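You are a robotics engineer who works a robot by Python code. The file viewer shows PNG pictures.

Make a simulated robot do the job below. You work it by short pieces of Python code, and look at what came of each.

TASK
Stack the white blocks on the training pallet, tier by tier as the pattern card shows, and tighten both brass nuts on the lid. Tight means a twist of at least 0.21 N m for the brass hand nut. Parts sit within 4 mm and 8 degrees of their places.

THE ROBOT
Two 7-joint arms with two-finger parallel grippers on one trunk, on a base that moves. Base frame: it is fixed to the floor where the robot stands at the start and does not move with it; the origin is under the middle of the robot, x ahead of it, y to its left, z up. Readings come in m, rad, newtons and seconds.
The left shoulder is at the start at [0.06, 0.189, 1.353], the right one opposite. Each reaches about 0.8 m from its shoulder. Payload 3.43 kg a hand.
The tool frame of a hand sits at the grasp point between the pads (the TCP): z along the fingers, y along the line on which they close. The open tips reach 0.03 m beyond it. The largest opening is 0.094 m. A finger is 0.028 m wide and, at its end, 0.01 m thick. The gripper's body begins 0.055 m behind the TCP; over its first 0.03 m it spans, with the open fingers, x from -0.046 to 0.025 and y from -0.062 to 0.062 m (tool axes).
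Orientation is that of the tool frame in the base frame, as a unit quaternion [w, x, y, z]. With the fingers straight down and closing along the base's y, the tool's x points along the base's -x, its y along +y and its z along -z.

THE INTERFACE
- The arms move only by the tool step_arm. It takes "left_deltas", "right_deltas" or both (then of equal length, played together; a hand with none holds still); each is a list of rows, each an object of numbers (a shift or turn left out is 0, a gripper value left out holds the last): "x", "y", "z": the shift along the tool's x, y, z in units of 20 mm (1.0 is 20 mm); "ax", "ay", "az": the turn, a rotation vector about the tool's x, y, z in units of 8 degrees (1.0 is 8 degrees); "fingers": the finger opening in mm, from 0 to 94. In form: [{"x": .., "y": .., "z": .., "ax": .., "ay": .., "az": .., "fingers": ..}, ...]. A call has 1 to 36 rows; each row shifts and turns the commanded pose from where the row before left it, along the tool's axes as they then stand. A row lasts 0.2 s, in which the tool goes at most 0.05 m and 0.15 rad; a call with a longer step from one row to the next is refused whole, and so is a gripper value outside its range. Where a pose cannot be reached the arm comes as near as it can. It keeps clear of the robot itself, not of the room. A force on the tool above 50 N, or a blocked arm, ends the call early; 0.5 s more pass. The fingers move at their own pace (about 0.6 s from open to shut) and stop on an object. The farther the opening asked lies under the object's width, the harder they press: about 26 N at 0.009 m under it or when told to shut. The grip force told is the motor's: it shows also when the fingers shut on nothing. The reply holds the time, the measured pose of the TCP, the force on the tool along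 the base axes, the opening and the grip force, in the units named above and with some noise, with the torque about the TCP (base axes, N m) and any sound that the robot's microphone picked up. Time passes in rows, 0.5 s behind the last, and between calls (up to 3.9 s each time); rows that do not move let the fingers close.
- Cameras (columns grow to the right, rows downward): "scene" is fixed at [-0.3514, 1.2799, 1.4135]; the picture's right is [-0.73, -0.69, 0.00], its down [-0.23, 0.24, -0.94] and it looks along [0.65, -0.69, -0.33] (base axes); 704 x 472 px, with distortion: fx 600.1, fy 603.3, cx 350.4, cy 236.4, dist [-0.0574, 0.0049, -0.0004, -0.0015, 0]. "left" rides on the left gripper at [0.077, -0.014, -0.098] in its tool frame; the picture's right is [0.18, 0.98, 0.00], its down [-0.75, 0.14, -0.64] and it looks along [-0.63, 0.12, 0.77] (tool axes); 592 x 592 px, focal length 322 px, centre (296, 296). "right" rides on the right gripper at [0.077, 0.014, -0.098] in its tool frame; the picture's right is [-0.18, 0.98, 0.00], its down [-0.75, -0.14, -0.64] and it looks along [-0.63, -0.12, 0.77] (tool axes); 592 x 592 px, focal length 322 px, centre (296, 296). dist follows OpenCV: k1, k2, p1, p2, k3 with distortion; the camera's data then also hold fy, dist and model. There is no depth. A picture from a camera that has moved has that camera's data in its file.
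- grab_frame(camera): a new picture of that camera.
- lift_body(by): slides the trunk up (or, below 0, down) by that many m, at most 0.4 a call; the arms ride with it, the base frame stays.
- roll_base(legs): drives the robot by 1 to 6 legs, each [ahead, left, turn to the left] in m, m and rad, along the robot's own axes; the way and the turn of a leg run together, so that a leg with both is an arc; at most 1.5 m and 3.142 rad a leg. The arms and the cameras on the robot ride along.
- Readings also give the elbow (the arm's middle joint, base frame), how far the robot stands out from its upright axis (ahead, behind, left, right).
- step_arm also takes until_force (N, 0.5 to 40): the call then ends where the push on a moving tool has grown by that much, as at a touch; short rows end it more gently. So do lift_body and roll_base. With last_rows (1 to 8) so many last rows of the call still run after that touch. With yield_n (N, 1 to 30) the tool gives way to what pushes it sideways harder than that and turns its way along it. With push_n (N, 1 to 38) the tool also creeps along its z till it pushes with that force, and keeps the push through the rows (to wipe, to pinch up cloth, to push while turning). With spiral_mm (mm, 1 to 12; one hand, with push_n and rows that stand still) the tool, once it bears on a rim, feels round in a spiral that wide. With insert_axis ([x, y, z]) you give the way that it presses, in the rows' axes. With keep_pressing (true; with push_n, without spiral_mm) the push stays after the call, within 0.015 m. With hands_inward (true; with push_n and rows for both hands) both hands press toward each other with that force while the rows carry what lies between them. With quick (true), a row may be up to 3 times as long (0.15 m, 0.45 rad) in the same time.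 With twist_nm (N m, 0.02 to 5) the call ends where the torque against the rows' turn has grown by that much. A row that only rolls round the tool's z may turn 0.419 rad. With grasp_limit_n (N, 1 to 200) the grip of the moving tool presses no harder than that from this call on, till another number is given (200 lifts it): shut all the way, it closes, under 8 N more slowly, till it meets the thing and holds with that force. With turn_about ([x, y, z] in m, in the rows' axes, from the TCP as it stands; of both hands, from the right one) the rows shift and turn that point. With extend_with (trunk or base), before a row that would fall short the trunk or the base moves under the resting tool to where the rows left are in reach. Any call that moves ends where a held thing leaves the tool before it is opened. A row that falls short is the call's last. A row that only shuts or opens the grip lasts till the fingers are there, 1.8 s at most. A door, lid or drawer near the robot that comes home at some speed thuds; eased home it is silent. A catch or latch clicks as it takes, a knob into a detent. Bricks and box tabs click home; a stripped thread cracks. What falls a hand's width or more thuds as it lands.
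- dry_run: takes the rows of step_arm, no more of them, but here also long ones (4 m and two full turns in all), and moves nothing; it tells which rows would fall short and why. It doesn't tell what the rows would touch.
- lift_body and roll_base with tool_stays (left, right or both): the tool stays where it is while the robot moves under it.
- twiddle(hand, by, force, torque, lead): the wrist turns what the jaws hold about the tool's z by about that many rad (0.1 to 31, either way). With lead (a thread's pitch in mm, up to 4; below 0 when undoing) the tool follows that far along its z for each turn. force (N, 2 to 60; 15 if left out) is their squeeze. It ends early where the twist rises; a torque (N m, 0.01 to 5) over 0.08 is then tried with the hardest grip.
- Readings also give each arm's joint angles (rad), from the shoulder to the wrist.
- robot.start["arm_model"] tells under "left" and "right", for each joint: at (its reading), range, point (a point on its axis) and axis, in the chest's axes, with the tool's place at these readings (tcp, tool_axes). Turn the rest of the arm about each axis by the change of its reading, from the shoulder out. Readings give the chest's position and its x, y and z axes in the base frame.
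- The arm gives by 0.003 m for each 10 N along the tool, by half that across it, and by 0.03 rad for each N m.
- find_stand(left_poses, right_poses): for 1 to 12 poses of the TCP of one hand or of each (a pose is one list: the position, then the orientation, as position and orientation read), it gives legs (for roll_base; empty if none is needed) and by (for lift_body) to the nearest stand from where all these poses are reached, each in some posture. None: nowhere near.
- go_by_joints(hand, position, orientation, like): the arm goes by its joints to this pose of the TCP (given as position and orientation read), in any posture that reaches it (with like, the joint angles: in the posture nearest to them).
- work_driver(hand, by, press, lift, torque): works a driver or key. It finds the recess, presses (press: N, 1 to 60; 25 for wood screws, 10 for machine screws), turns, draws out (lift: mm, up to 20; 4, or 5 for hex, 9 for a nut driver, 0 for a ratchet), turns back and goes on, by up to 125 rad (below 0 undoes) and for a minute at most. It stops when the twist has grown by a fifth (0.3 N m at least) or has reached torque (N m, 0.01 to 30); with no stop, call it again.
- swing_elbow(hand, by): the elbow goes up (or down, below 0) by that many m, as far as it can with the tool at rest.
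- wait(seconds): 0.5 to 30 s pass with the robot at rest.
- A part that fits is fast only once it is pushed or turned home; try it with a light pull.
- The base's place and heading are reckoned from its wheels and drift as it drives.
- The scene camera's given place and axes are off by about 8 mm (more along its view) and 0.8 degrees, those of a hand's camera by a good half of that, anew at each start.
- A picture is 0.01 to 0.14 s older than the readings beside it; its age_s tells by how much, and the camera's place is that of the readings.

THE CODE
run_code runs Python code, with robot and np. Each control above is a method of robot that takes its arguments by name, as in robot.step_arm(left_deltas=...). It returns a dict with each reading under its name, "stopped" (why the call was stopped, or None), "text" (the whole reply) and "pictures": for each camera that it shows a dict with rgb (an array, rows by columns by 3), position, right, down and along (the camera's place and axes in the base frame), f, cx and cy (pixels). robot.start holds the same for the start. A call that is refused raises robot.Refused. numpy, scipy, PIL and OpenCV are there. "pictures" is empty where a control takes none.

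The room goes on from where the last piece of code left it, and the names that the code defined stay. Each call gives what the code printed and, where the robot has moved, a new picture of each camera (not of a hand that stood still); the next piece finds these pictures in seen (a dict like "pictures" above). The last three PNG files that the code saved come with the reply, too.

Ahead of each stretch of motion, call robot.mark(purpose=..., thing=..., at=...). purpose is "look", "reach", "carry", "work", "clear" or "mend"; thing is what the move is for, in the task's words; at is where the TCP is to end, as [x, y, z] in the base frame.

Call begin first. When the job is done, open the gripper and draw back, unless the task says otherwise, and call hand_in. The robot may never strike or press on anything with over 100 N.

Request:
begin()

```text
The code runs in /workdir/runs/start0.
time_s: 0.0
left_position: [0.3392, 0.3116, 1.2101]
left_orientation: [-0.001, 0.0, 1.0, -0.001]
left_wrist_force: [-0.9, -0.8, -0.1]
left_ft_torque: [-0.02, 0.0, -0.03]
left_gripper_width: 0.0937
left_gripper_force: 0.1
left_joint angles: [0.417, 0.243, 0.223, 2.157, 0.0, 0.517, -0.417]
left_elbow: [0.1875, 0.2436, 1.6313]
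right_position: [0.3913, -0.3255, 1.1961]
right_orientation: [-0.001, 0.001, 1.0, 0.0]
right_wrist_force: [0.7, -0.2, 0.0]
right_ft_torque: [0.02, -0.01, 0.01]
right_gripper_width: 0.0938
right_gripper_force: 0.2
right_joint angles: [0.391, 0.318, 0.36, 1.868, 0.0, 0.599, -0.393]
right_elbow: [0.2218, -0.2564, 1.6063]
trunk travel left (down, up): [-0.925, 0.065]
robot x, y, heading: [-0.0005, -0.0016, -0.001]
stands out: [0.444, 0.23, 0.374, 0.387]
chest position: [0.002, 0.0005, 1.352]
chest axes: [[1.0, 0.0, -0.0013], [0.0, 1.0, 0.0], [0.0013, 0.0, 1.0]]
at 0 s; pictures: scene, right, left
```

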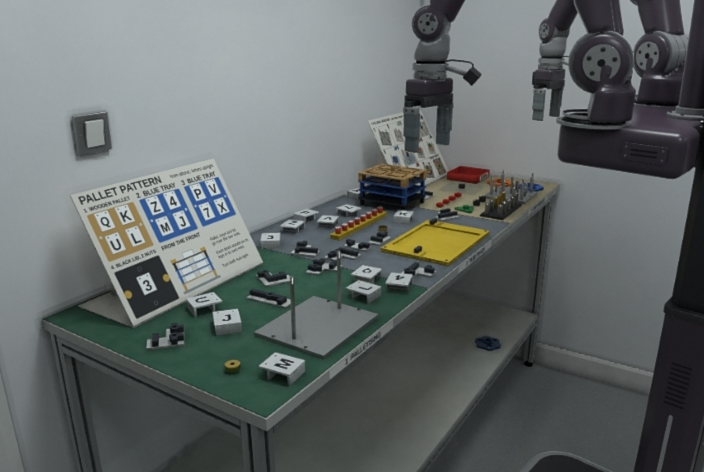

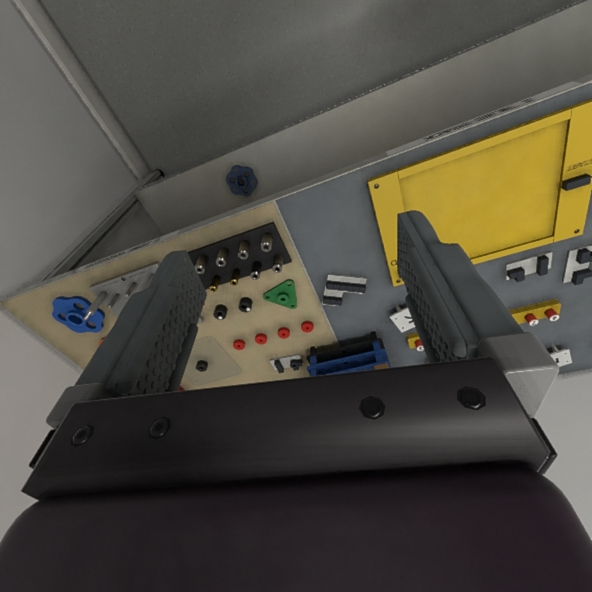

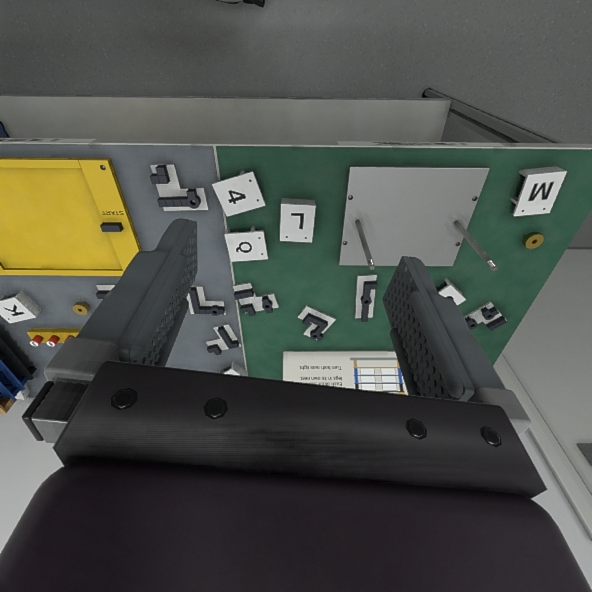

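```python
import cv2, json
from PIL import Image
print(robot.start.keys())
for k,v in robot.start['pictures'].items():
    print(k,{a:(b if a!='rgb' else b.shape) for a,b in v.items()})
print(robot.start['arm_model'])
def crop(rgb,x0,y0,x1,y1,s,name):
    im=Image.fromarray(rgb[y0:y1,x0:x1]).resize((int((x1-x0)*s),int((y1-y0)*s)),Image.LANCZOS); im.save(name)
sc=robot.start['pictures']['scene']['rgb']
crop(sc,60,150,280,335,5,'a.png')
crop(sc,130,190,460,400,4,'b.png')
crop(sc,330,100,570,280,5,'c.png')
```

```text
dict_keys(['stopped', 'text', 'time_s', 'left_position', 'left_orientation', 'left_wrist_force', 'left_ft_torque', 'left_gripper_width', 'left_gripper_force', 'left_joint angles', 'left_elbow', 'right_position', 'right_orientation', 'right_wrist_force', 'right_ft_torque', 'right_gripper_width', 'right_gripper_force', 'right_joint angles', 'right_elbow', 'trunk travel left (down, up)', 'robot x, y, heading', 'stands out', 'chest position', 'chest axes', 'pictures', 'arm_model'])
scene {'position': array([-0.3514,  1.2799,  1.4135]), 'right': array([-0.728 , -0.6856,  0.    ]), 'down': array([-0.2253,  0.2393, -0.9444]), 'along': array([ 0.6475, -0.6875, -0.3287]), 'f': 600.1, 'cx': 350.4, 'cy': 236.4, 'fy': 603.3, 'dist': array([-0.0574,  0.0049, -0.0004, -0.0015,  0.    ]), 'model': 'radial', 'age_s': 0.118, 'rgb': (472, 704, 3)}
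right {'position': array([ 0.3133, -0.3108,  1.2932]), 'right': array([1.854e-01, 9.826e-01, 7.000e-04]), 'down': array([ 0.7529, -0.1425,  0.6425]), 'along': array([ 0.6315, -0.1186, -0.7662]), 'f': 321.6, 'cx': 296.0, 'cy': 296.0, 'age_s': 0.112, 'rgb': (592, 592, 3)}
left {'position': array([0.2649, 0.2992, 1.3067]), 'right': array([-1.844e-01,  9.828e-01,  1.000e-04]), 'down': array([0.7548, 0.1416, 0.6404]), 'along': array([ 0.6294,  0.1182, -0.768 ]), 'f': 321.6, 'cx': 296.0, 'cy': 296.0, 'age_s': 0.113, 'rgb': (592, 592, 3)}
{'left': {'at': [0.41678, 0.24312, 0.22375, 2.1574, 0.0, 0.51714, -0.41696], 'range': [[-2.25147, 2.25147], [-0.31416, 2.70526], [-0.45379, 1.65806], [0.03491, 2.56563], [-2.86234, 2.86234], [-2.00713, 0.95993], [-3.00197, 3.00197]], 'point': [[0.0584, 0.1889, -0.0995], [0.0583, 0.1889, 0.0005], [0.093, 0.2044, 0.1546], [0.1865, 0.2458, 0.2809], [0.2533, 0.2754, 0.2229], [0.3367, 0.3122, 0.0631], [0.3368, 0.3122, -0.0069]], 'axis': [[-0.0013, 0.0, 1.0], [-0.4049, 0.9144, -0.0005], [-0.4049, 0.9144, -0.0005], [-0.4049, 0.9144, -0.0005], [-0.4533, -0.2002, 0.8686], [-0.4049, 0.9144, -0.0006], [-0.0014, 0.0, 1.0]], 'slides': [False, False, False, False, False, False, False], 'tcp': [0.337, 0.3122, -0.1419], 'tool_axes': [[-1.0, 0.0001, -0.0014], [0.0001, 1.0, 0.0], [0.0014, 0.0, -1.0]]}, 'right': {'at': [0.39183, 0.31695, 0.35901, 1.8668, 0.00017, 0.59865, -0.392], 'range': [[-2.25147, 2.25147], [-0.31416, 2.70526], [-0.45379, 1.65806], [0.03491, 2.56563], [-2.86234, 2.86234], [-2.00713, 0.95993], [-3.00197, 3.00197]], 'point': [[0.0584, -0.1888, -0.0995], [0.0583, -0.1888, 0.0005], [0.1038, -0.2077, 0.1514], [0.2205, -0.2559, 0.2537], [0.2922, -0.2855, 0.2018], [0.3882, -0.3251, 0.05], [0.3883, -0.3251, -0.02]], 'axis': [[0.0013, 0.0, -1.0], [0.3818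, 0.9242, 0.0004], [0.3818, 0.9242, 0.0004], [0.3818, 0.9242, 0.0004], [0.522, -0.2152, -0.8253], [0.3819, 0.9242, 0.0005], [0.0015, -0.0001, -1.0]], 'slides': [False, False, False, False, False, False, False], 'tcp': [0.3885, -0.3251, -0.155], 'tool_axes': [[-1.0, -0.0002, -0.0015], [-0.0002, 1.0, -0.0001], [0.0015, -0.0001, -1.0]]}}
at 0 s; pictures: a.png, b.png, c.png
```

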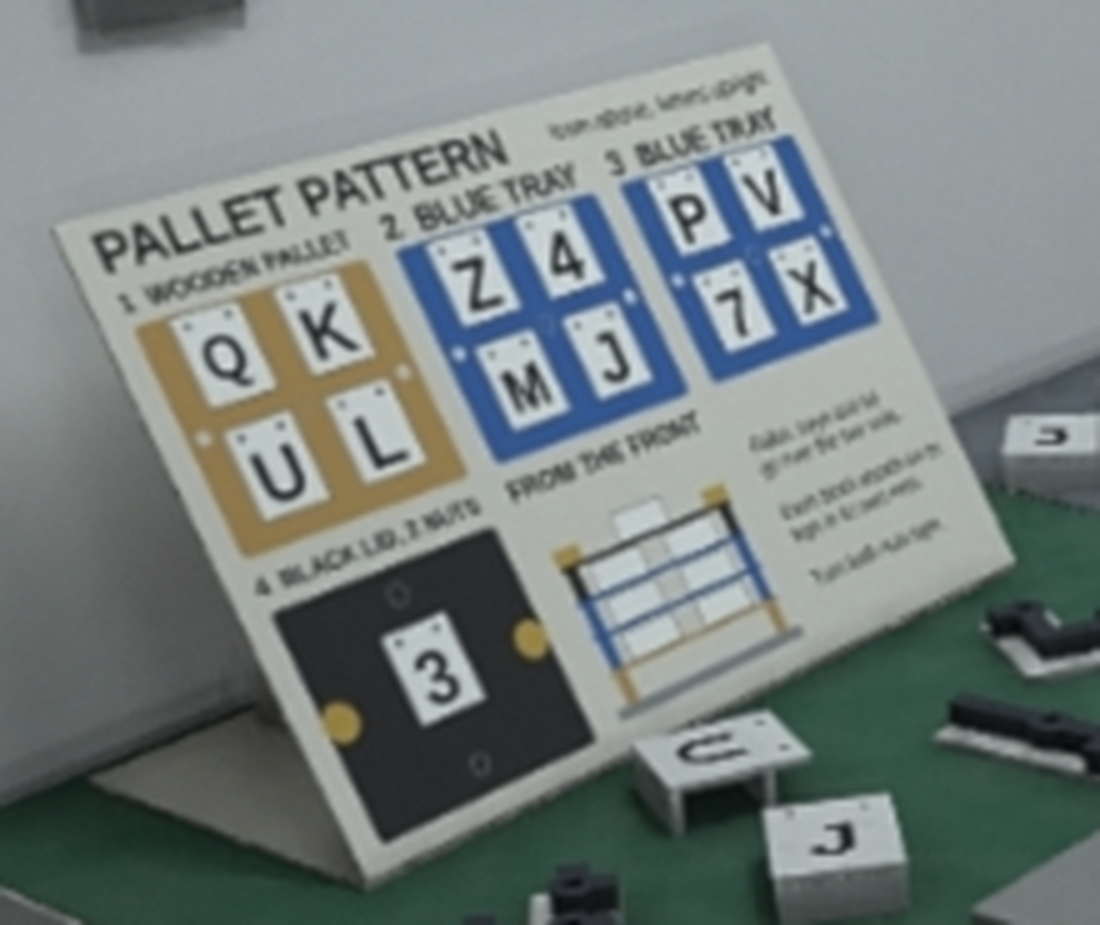

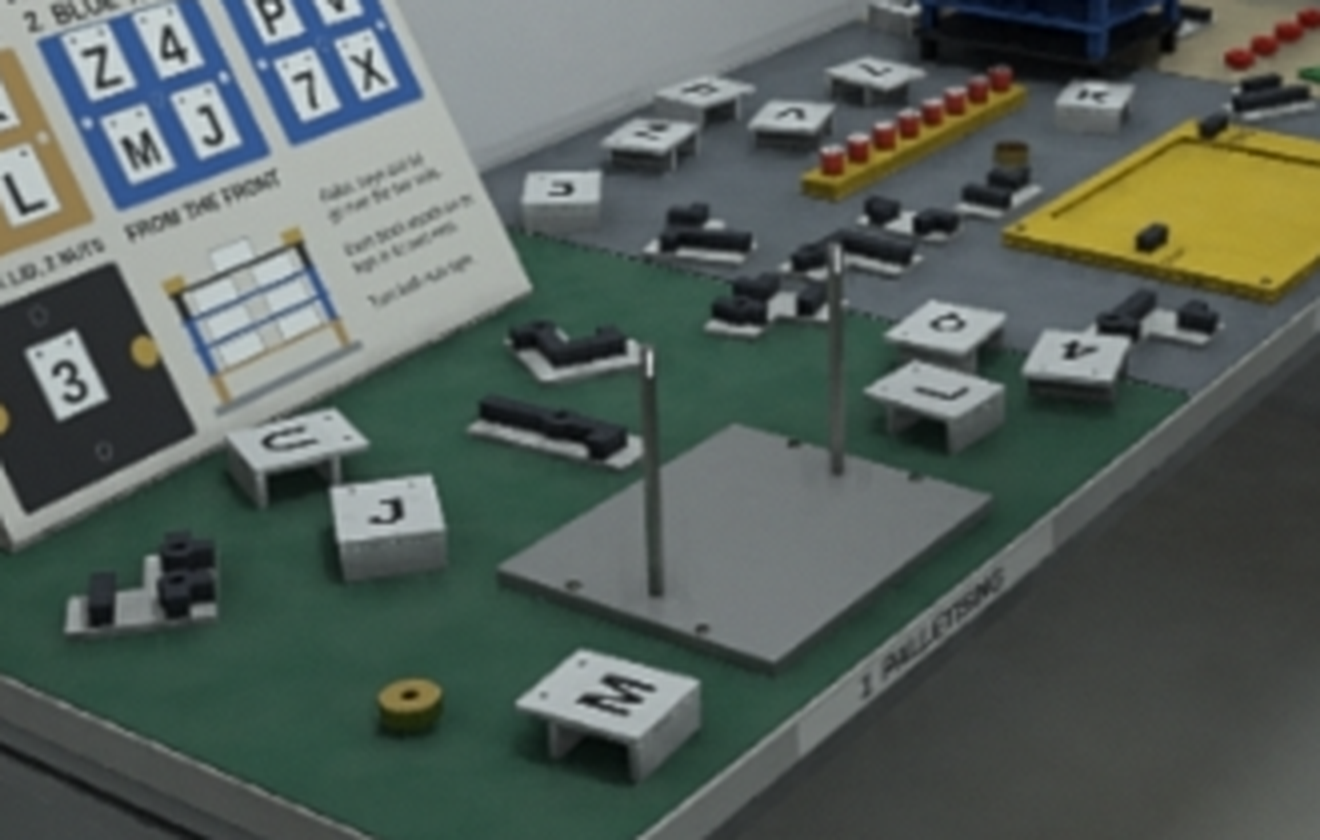

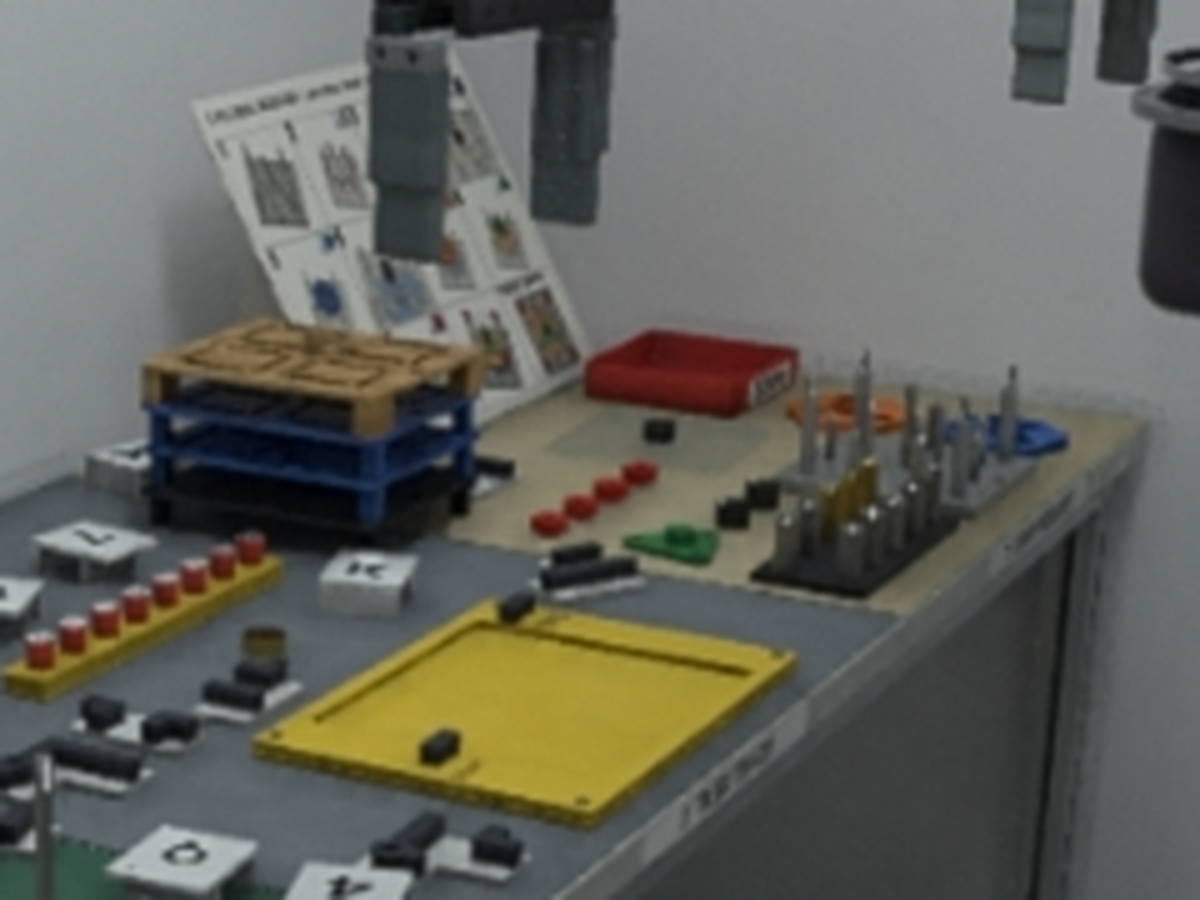

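```python
def grab(cam,n=1):
    ps=[]
    for i in range(n):
        r=robot.grab_frame(camera=cam)
        ps.append(r['pictures'][cam])
    p=dict(ps[-1]); p['rgb']=np.clip(np.mean([q['rgb'].astype(float) for q in ps],0)+.5,0,255).astype(np.uint8)
    for k in ['position','right','down','along']:
        p[k]=np.mean([q[k] for q in ps],0)
    p['reply']={k:v for k,v in r.items() if k!='pictures'}
    return p
S0=grab('scene',10); L0=grab('left',6); R0=grab('right',6)
print(L0['reply'])
crop(S0['rgb'],150,215,270,305,10,'a.png')
crop(np.rot90(L0['rgb'],2),0,180,592,470,3,'b.png')
crop(np.rot90(R0['rgb'],2),0,190,592,500,3,'c.png')
```

```text
{'stopped': None, 'text': 'taken', 'taken': ''}
at 0 s; pictures: a.png, b.png, c.png
```

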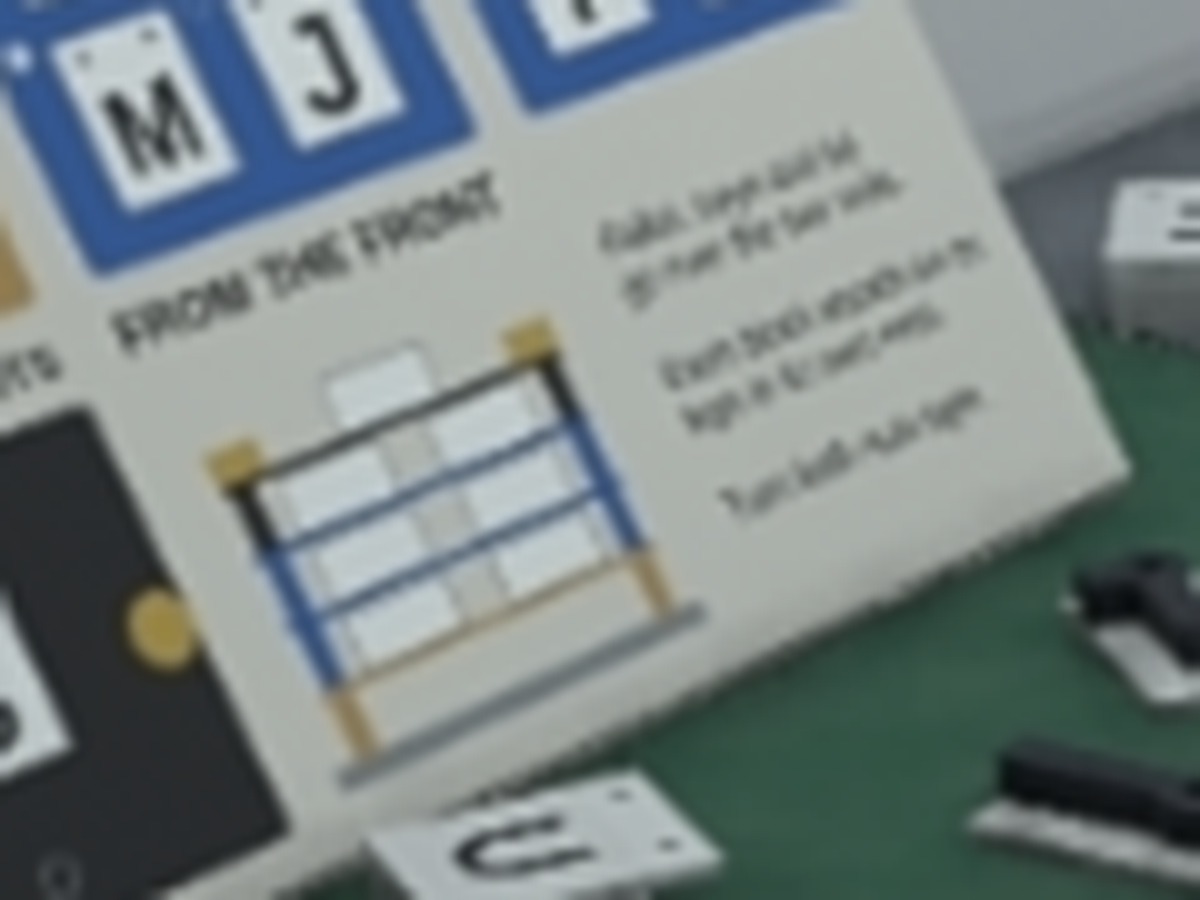

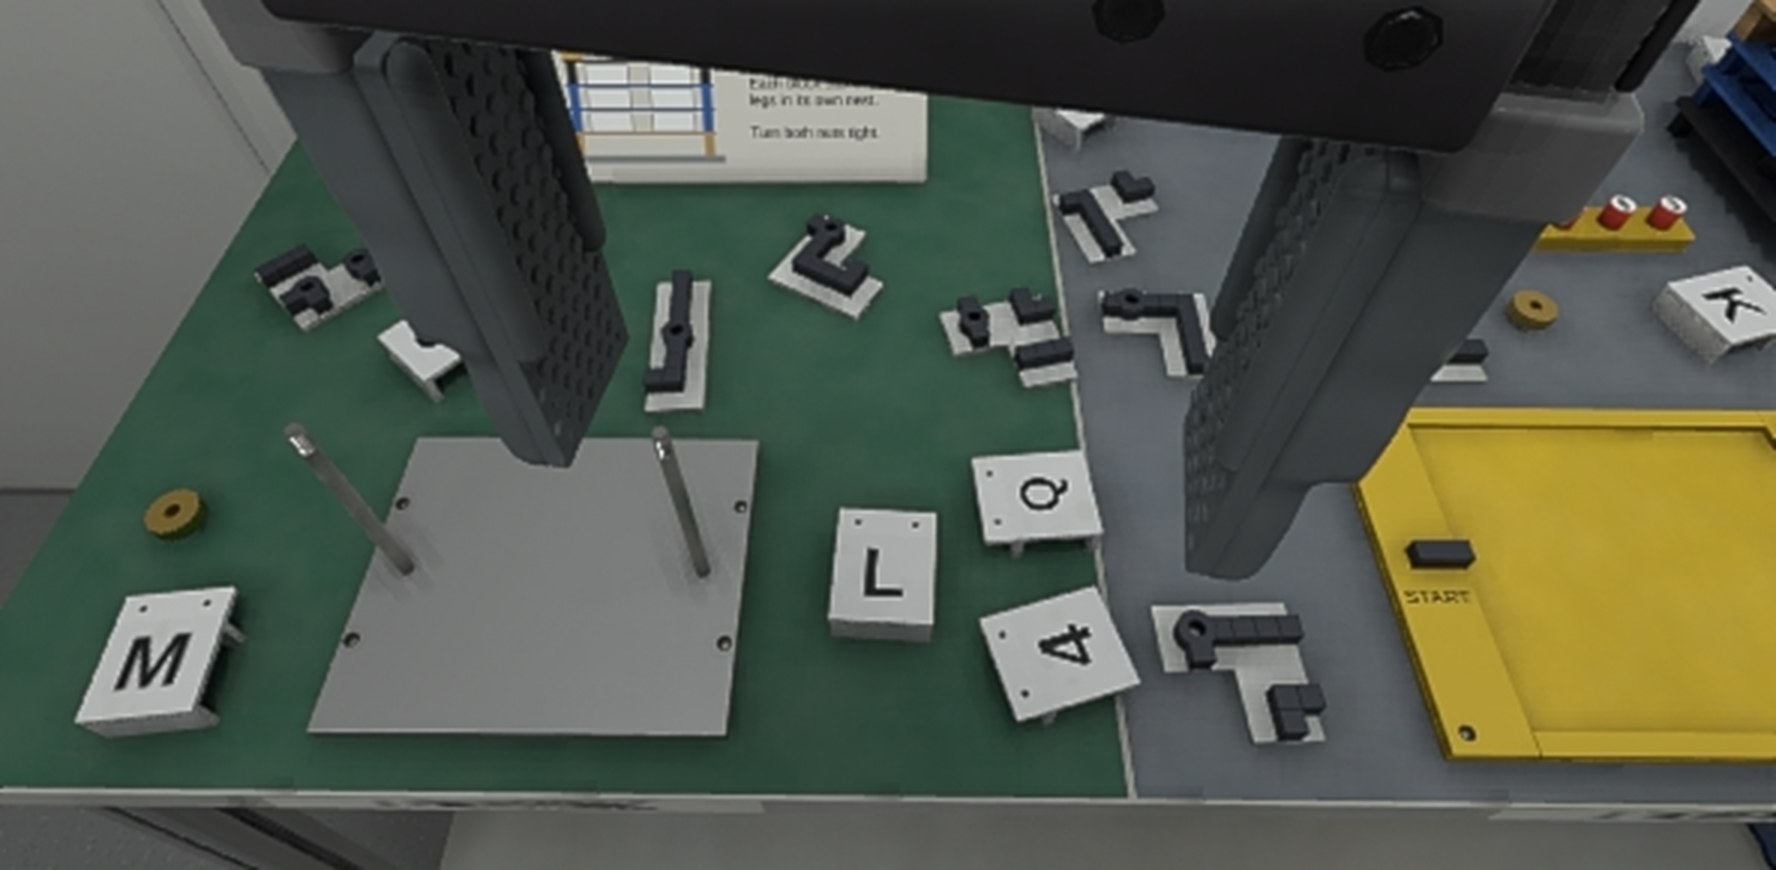

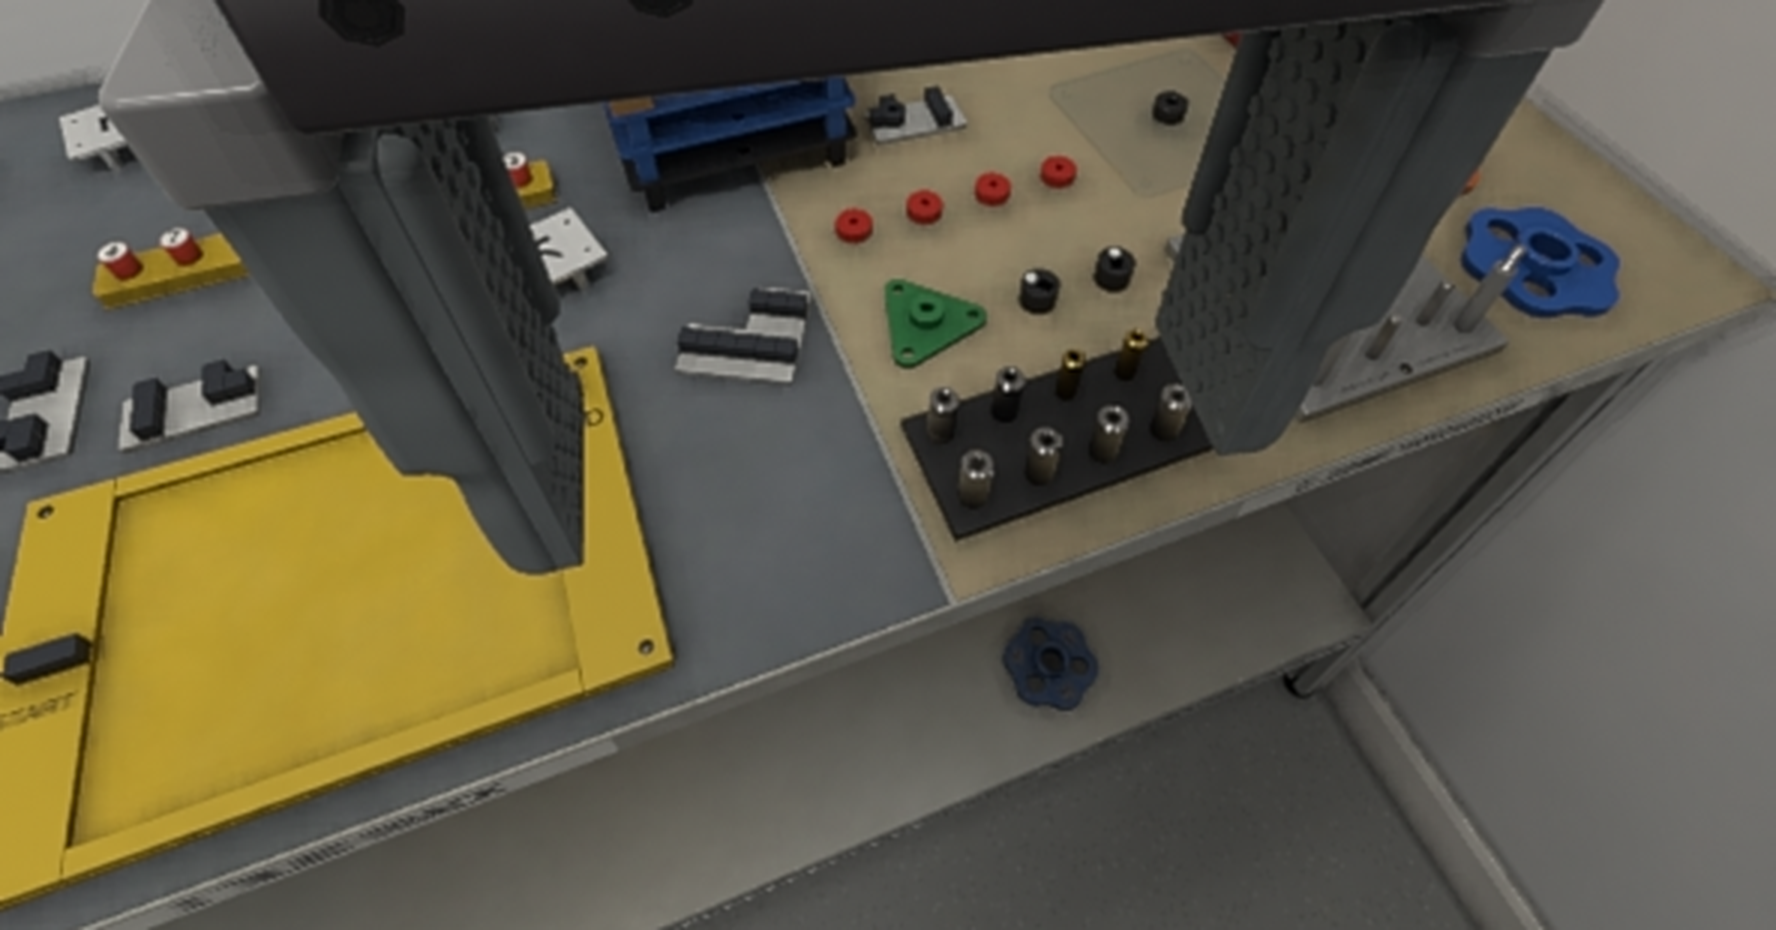

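```python
from scipy.spatial.transform import Rotation as Rot
from scipy.optimize import least_squares
np.set_printoptions(precision=4,suppress=True,linewidth=160)
def camR(p):
    M=np.array([p['right'],p['down'],p['along']],float)
    u,_,vt=np.linalg.svd(M); return u@vt   # world->cam
def Kof(p): return np.array([[p['f'],0,p['cx']],[0,p.get('fy',p['f']),p['cy']],[0,0,1.]])
def ray(p,uv):
    uv=np.array(uv,float).reshape(-1,1,2)
    d=p.get('dist',None)
    n=cv2.undistortPoints(uv,Kof(p),None if d is None else np.array(d,float)).reshape(-1,2)
    v=np.c_[n,np.ones(len(n))]@camR(p)
    return v/np.linalg.norm(v,axis=1,keepdims=True)
def proj(p,X):
    X=np.array(X,float).reshape(-1,3)
    c=(X-p['position'])@camR(p).T
    x=c[:,0]/c[:,2]; y=c[:,1]/c[:,2]
    d=p.get('dist',None)
    if d is not None:
        r2=x*x+y*y; k=1+d[0]*r2+d[1]*r2*r2+d[4]*r2**3
        x,y=x*k+2*d[2]*x*y+d[3]*(r2+2*x*x), y*k+d[2]*(r2+2*y*y)+2*d[3]*x*y
    return np.c_[p['f']*x+p['cx'],p.get('fy',p['f'])*y+p['cy']]
def onz(p,uv,z):
    v=ray(p,uv); t=(z-p['position'][2])/v[:,2]
    return (p['position']+v*t[:,None]).squeeze()
def tri(obs):
    A=np.zeros((3,3));b=np.zeros(3)
    for p,uv in obs:
        v=ray(p,uv)[0];M=np.eye(3)-np.outer(v,v);A+=M;b+=M@p['position']
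    X=np.linalg.solve(A,b)
    return X,[ (proj(p,X)[0]-np.array(uv)).round(1) for p,uv in obs]
def ortho(p,z,x0,x1,y0,y1,res,name=None,grid=0.05):
    # up = +x, left = +y
    xs=np.arange(x1,x0,-res); ys=np.arange(y1,y0,-res)
    Y,X=np.meshgrid(ys,xs)
    uv=proj(p,np.c_[X.ravel(),Y.ravel(),np.full(X.size,z)]).astype(np.float32)
    im=cv2.remap(np.ascontiguousarray(p['rgb']),uv[:,0].reshape(X.shape),uv[:,1].reshape(X.shape),cv2.INTER_CUBIC)
    if grid:
        for x in np.arange(np.ceil(x0/grid)*grid,x1,grid):
            r=int(round((x1-x)/res)); cv2.line(im,(0,r),(12,r),(255,255,0),1); cv2.putText(im,'%.3f'%x,(14,r+4),0,0.4,(255,255,0),1)
            for y in np.arange(np.ceil(y0/grid)*grid,y1,grid):
                c=int(round((y1-y)/res)); cv2.drawMarker(im,(c,r),(255,0,255),cv2.MARKER_CROSS,7,1)
        for y in np.arange(np.ceil(y0/grid)*grid,y1,grid):
            c=int(round((y1-y)/res)); cv2.line(im,(c,0),(c,12),(255,255,0),1); cv2.putText(im,'%.3f'%y,(c-18,24),0,0.4,(255,255,0),1)
    if name: Image.fromarray(im).save(name)
    return im
def Lb(x,y): # from rotated crop
    return (591-((x+.5)/3-.5), 591-((y+.5)/3-.5+180))
def Sb(x,y): return ((x+.5)/4-.5+130,(y+.5)/4-.5+190)
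pairs={'plateFL':((309,732),(775,662)),'plateFR':((727,735),(992,494)),'plateBR':((759,441),(735,424)),'plateBL':((417,438),(499,571)),
'rodLtop':((295,432),(649,348)),'rodRtop':((660,433),(836,245)),'rodLbot':((406,569),(656,594)),'rodRbot':((703,572),(838,472)),'nut':((172,510),(410,695)),
'M1':((127,592),(580,650)),'M2':((236,588),(700,678)),'Mh':((143,608),(543,694))}
for k,(a,b) in pairs.items():
    print(k,*tri([(L0,Lb(*a)),(S0,Sb(*b))]))
```

```text
plateFL [0.3634 0.5965 0.8361] [array([-0.2, -1. ]), array([-0.7, -0.4])]
plateFR [0.3982 0.4003 0.8397] [array([-0.2, -0.6]), array([-0.4, -0.2])]
plateBR [0.5641 0.4309 0.838 ] [array([-0. , -0.1]), array([-0., -0.])]
plateBL [0.5292 0.629  0.8356] [array([-0.2, -0.8]), array([-0.6, -0.5])]
rodLtop [0.4501 0.5908 0.967 ] [array([0. , 0.2]), array([0.1, 0.1])]
rodRtop [0.4767 0.4363 0.9699] [array([0.1, 0.3]), array([0.1, 0.1])]
rodLbot [0.4502 0.5929 0.8374] [array([-0.1, -0.5]), array([-0.3, -0.2])]
rodRbot [0.4768 0.437  0.8395] [array([-0.1, -0.4]), array([-0.2, -0.2])]
nut [0.4579 0.7354 0.8399] [array([-0.2, -0.7]), array([-0.5, -0.4])]
M1 [0.3949 0.6914 0.8734] [array([-0.9, -4.4]), array([-2.8, -2.2])]
M2 [0.3943 0.6422 0.8525] [array([ -2.7, -18.1]), array([-11.5,  -8.9])]
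Mh [0.4008 0.7037 0.8502] [array([-0.1, -0.7]), array([-0.5, -0.4])]
at 0 s; pictures: none, as the robot has not moved
```

```python
ortho(S0,0.85,0.25,1.05,-0.45,0.85,0.0008,'a.png',0.1)
ortho(L0,0.85,0.25,1.05,-0.45,0.85,0.0008,'b.png',0.1)
ortho(R0,0.85,0.25,1.05,-0.75,0.55,0.0008,'c.png',0.1)
```

```text
at 0 s; pictures: a.png, b.png, c.png
```

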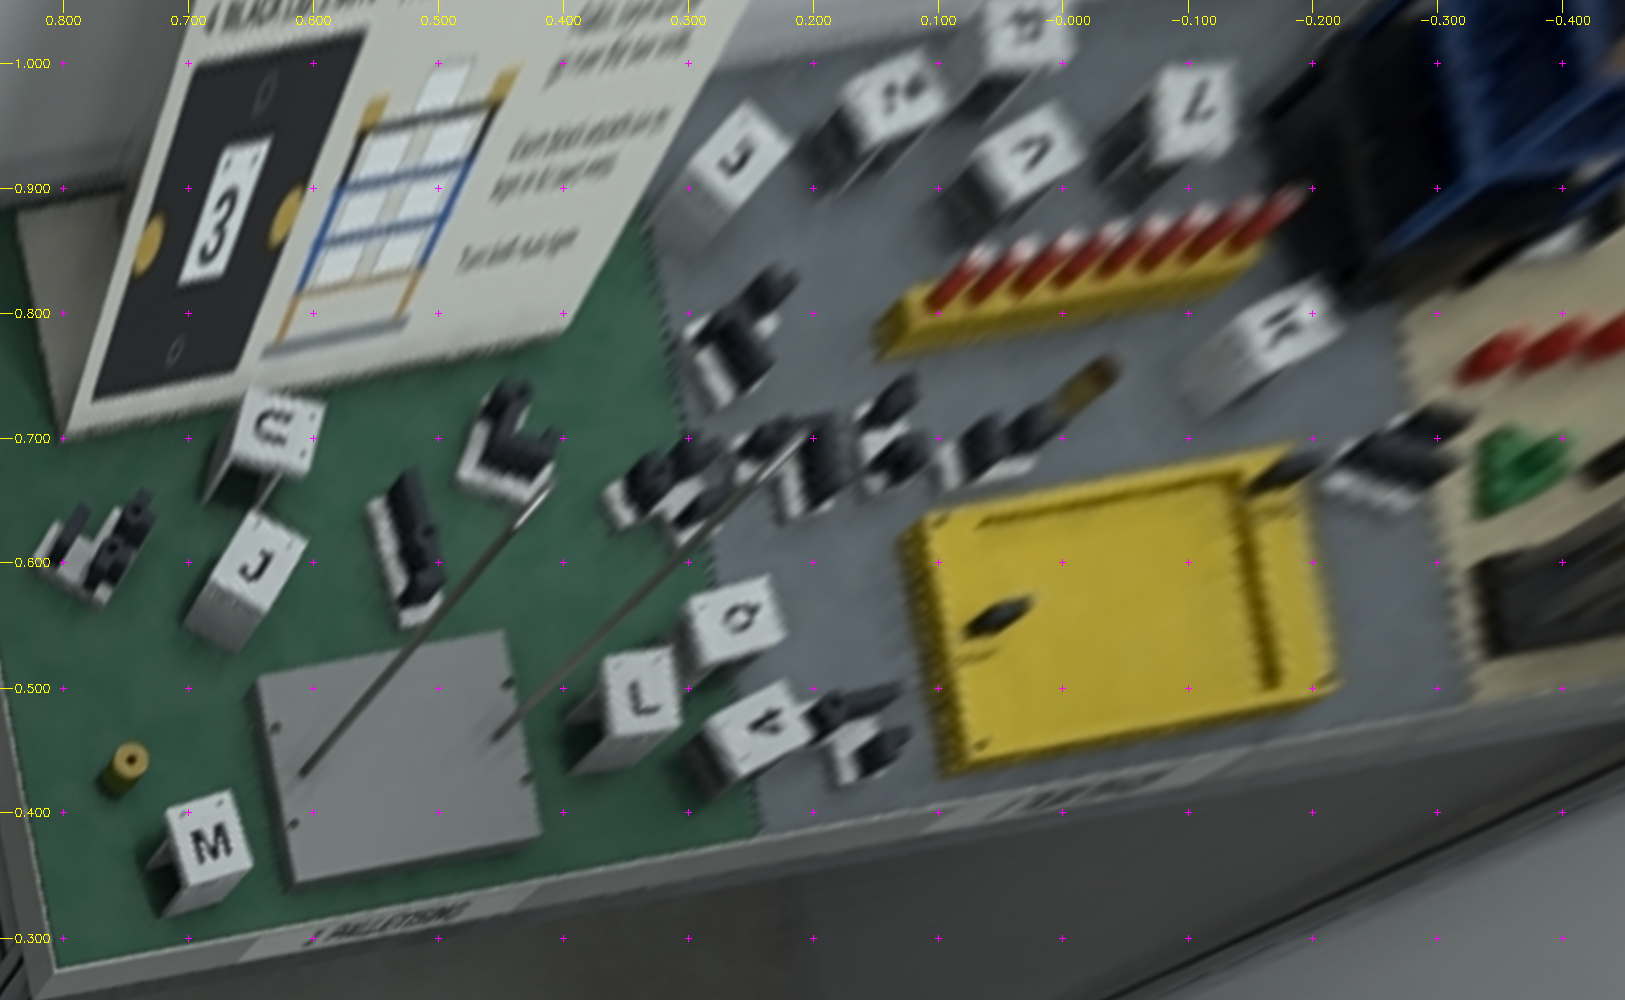

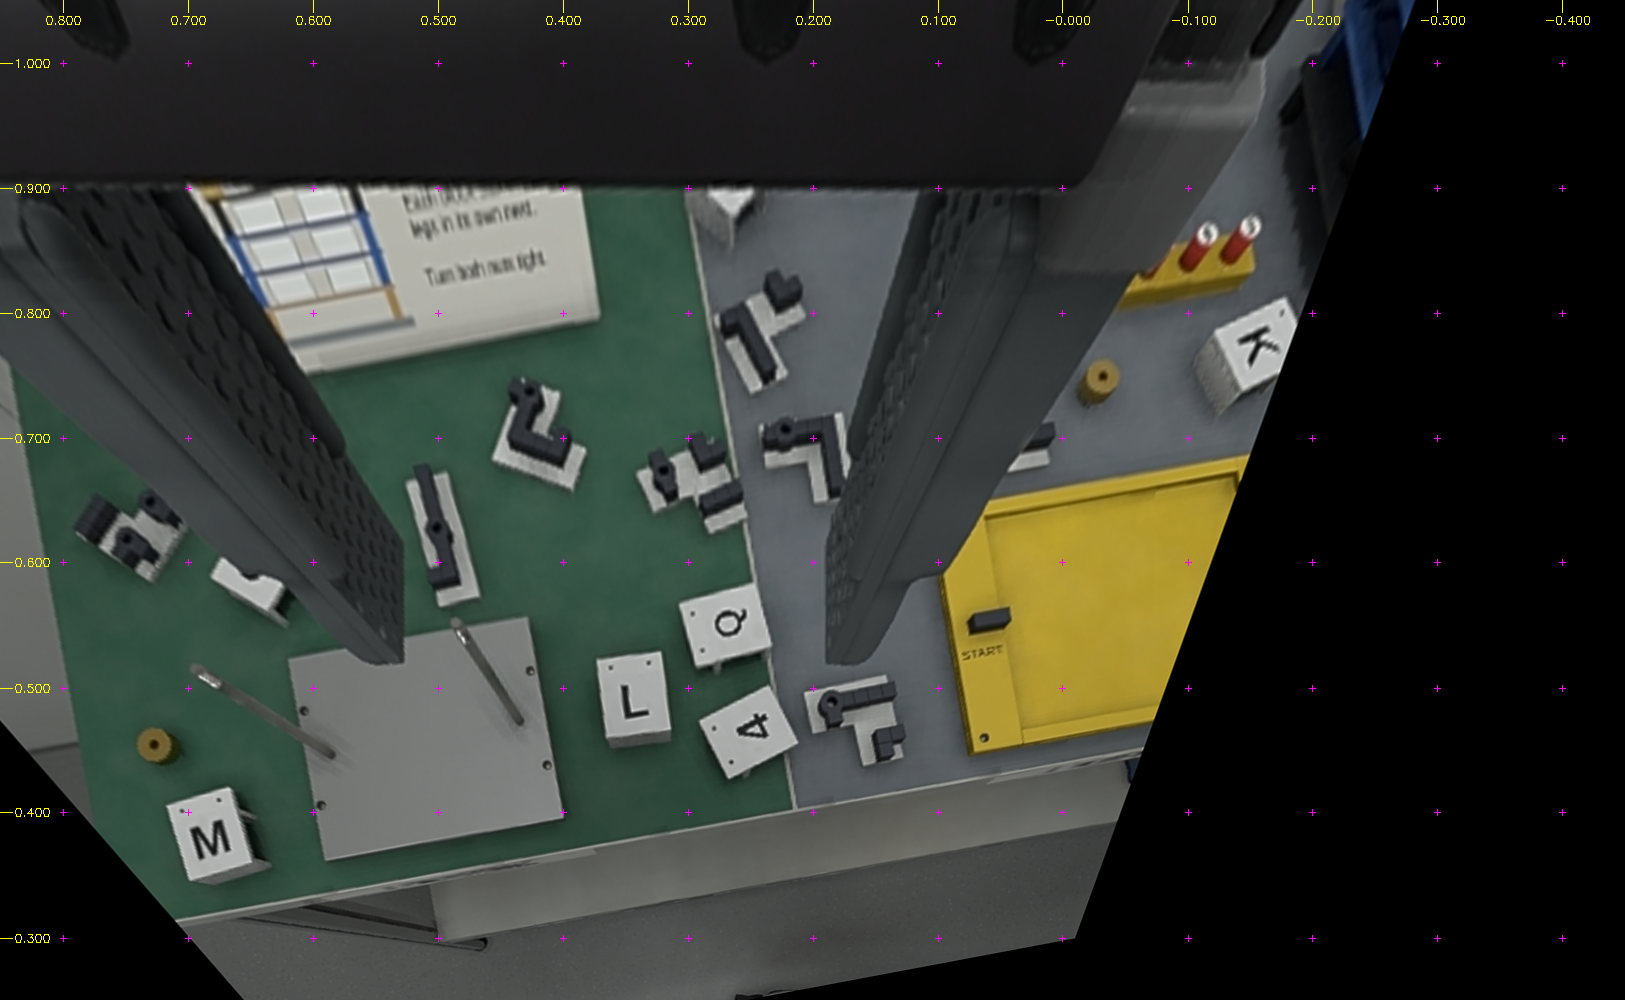

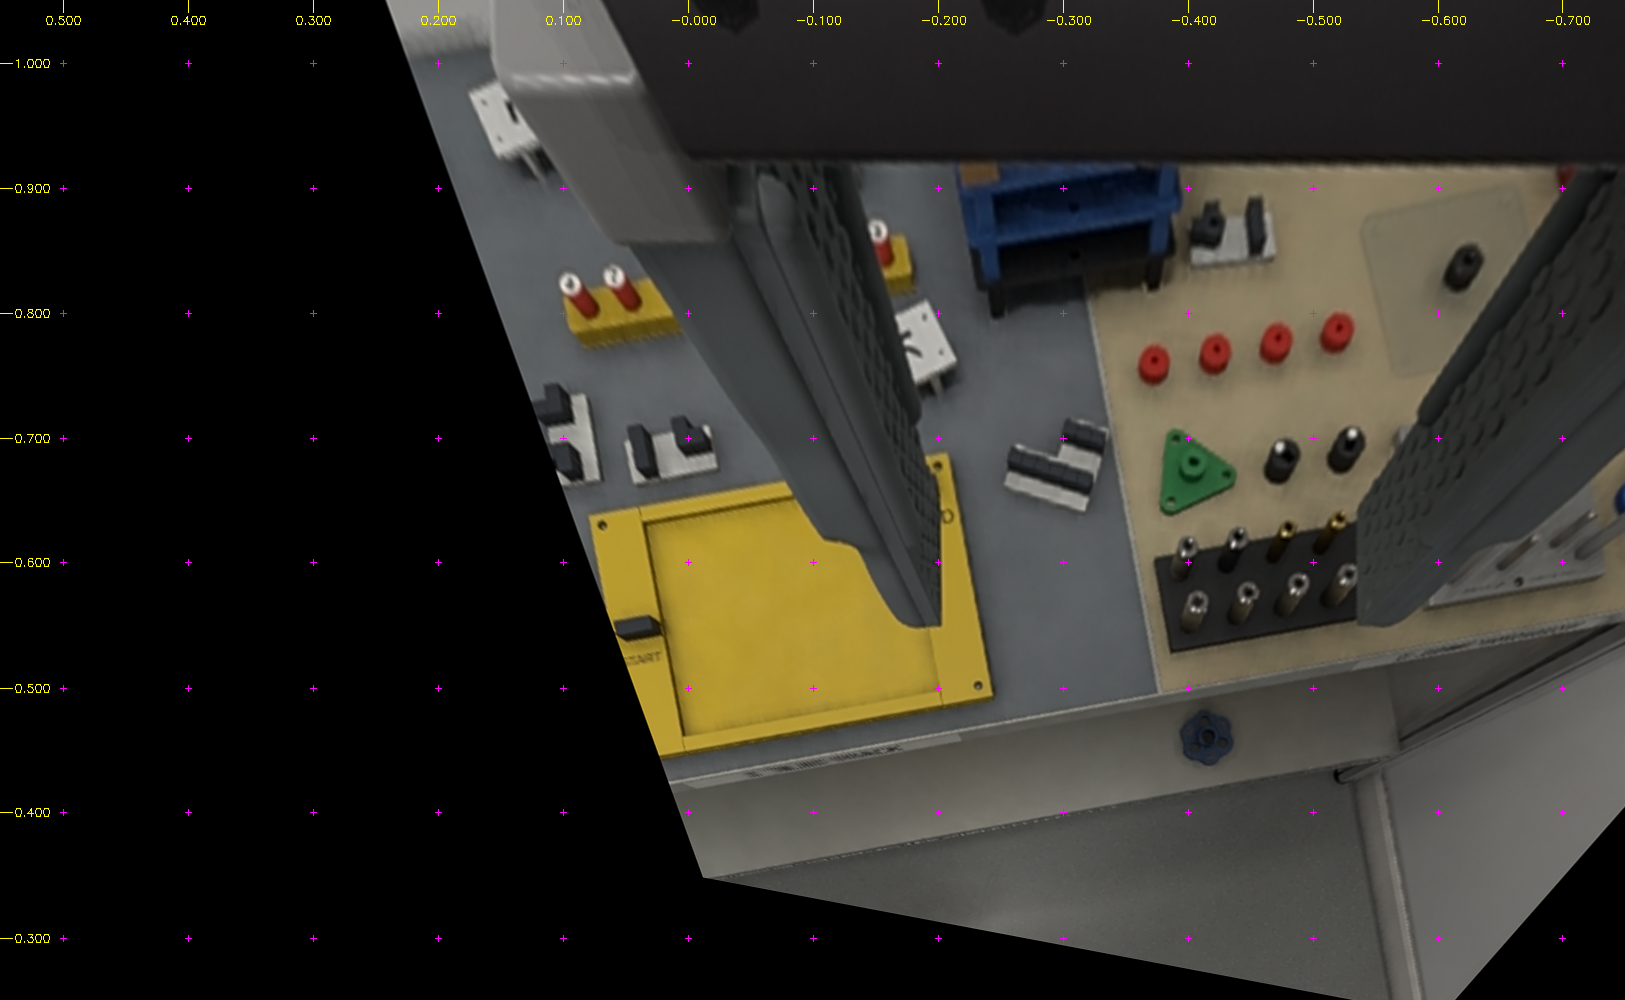

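```python
crop(S0['rgb'],340,155,440,220,14,'a.png')
crop(np.rot90(R0['rgb'],2),190,195,300,275,12,'b.png')
# rectify the card
src=np.float32([[60+53/5,150+226/5],[60+769/5,150+43/5],[60+1017/5,150+563/5],[60+365/5,150+886/5]])-0.4
H=cv2.getPerspectiveTransform(src,np.float32([[0,0],[1600,0],[1600,1130],[0,1130]]))
Image.fromarray(cv2.warpPerspective(S0['rgb'],H,(1600,1130),flags=cv2.INTER_LANCZOS4)).save('c.png')
```

```text
at 0 s; pictures: a.png, b.png, c.png
```

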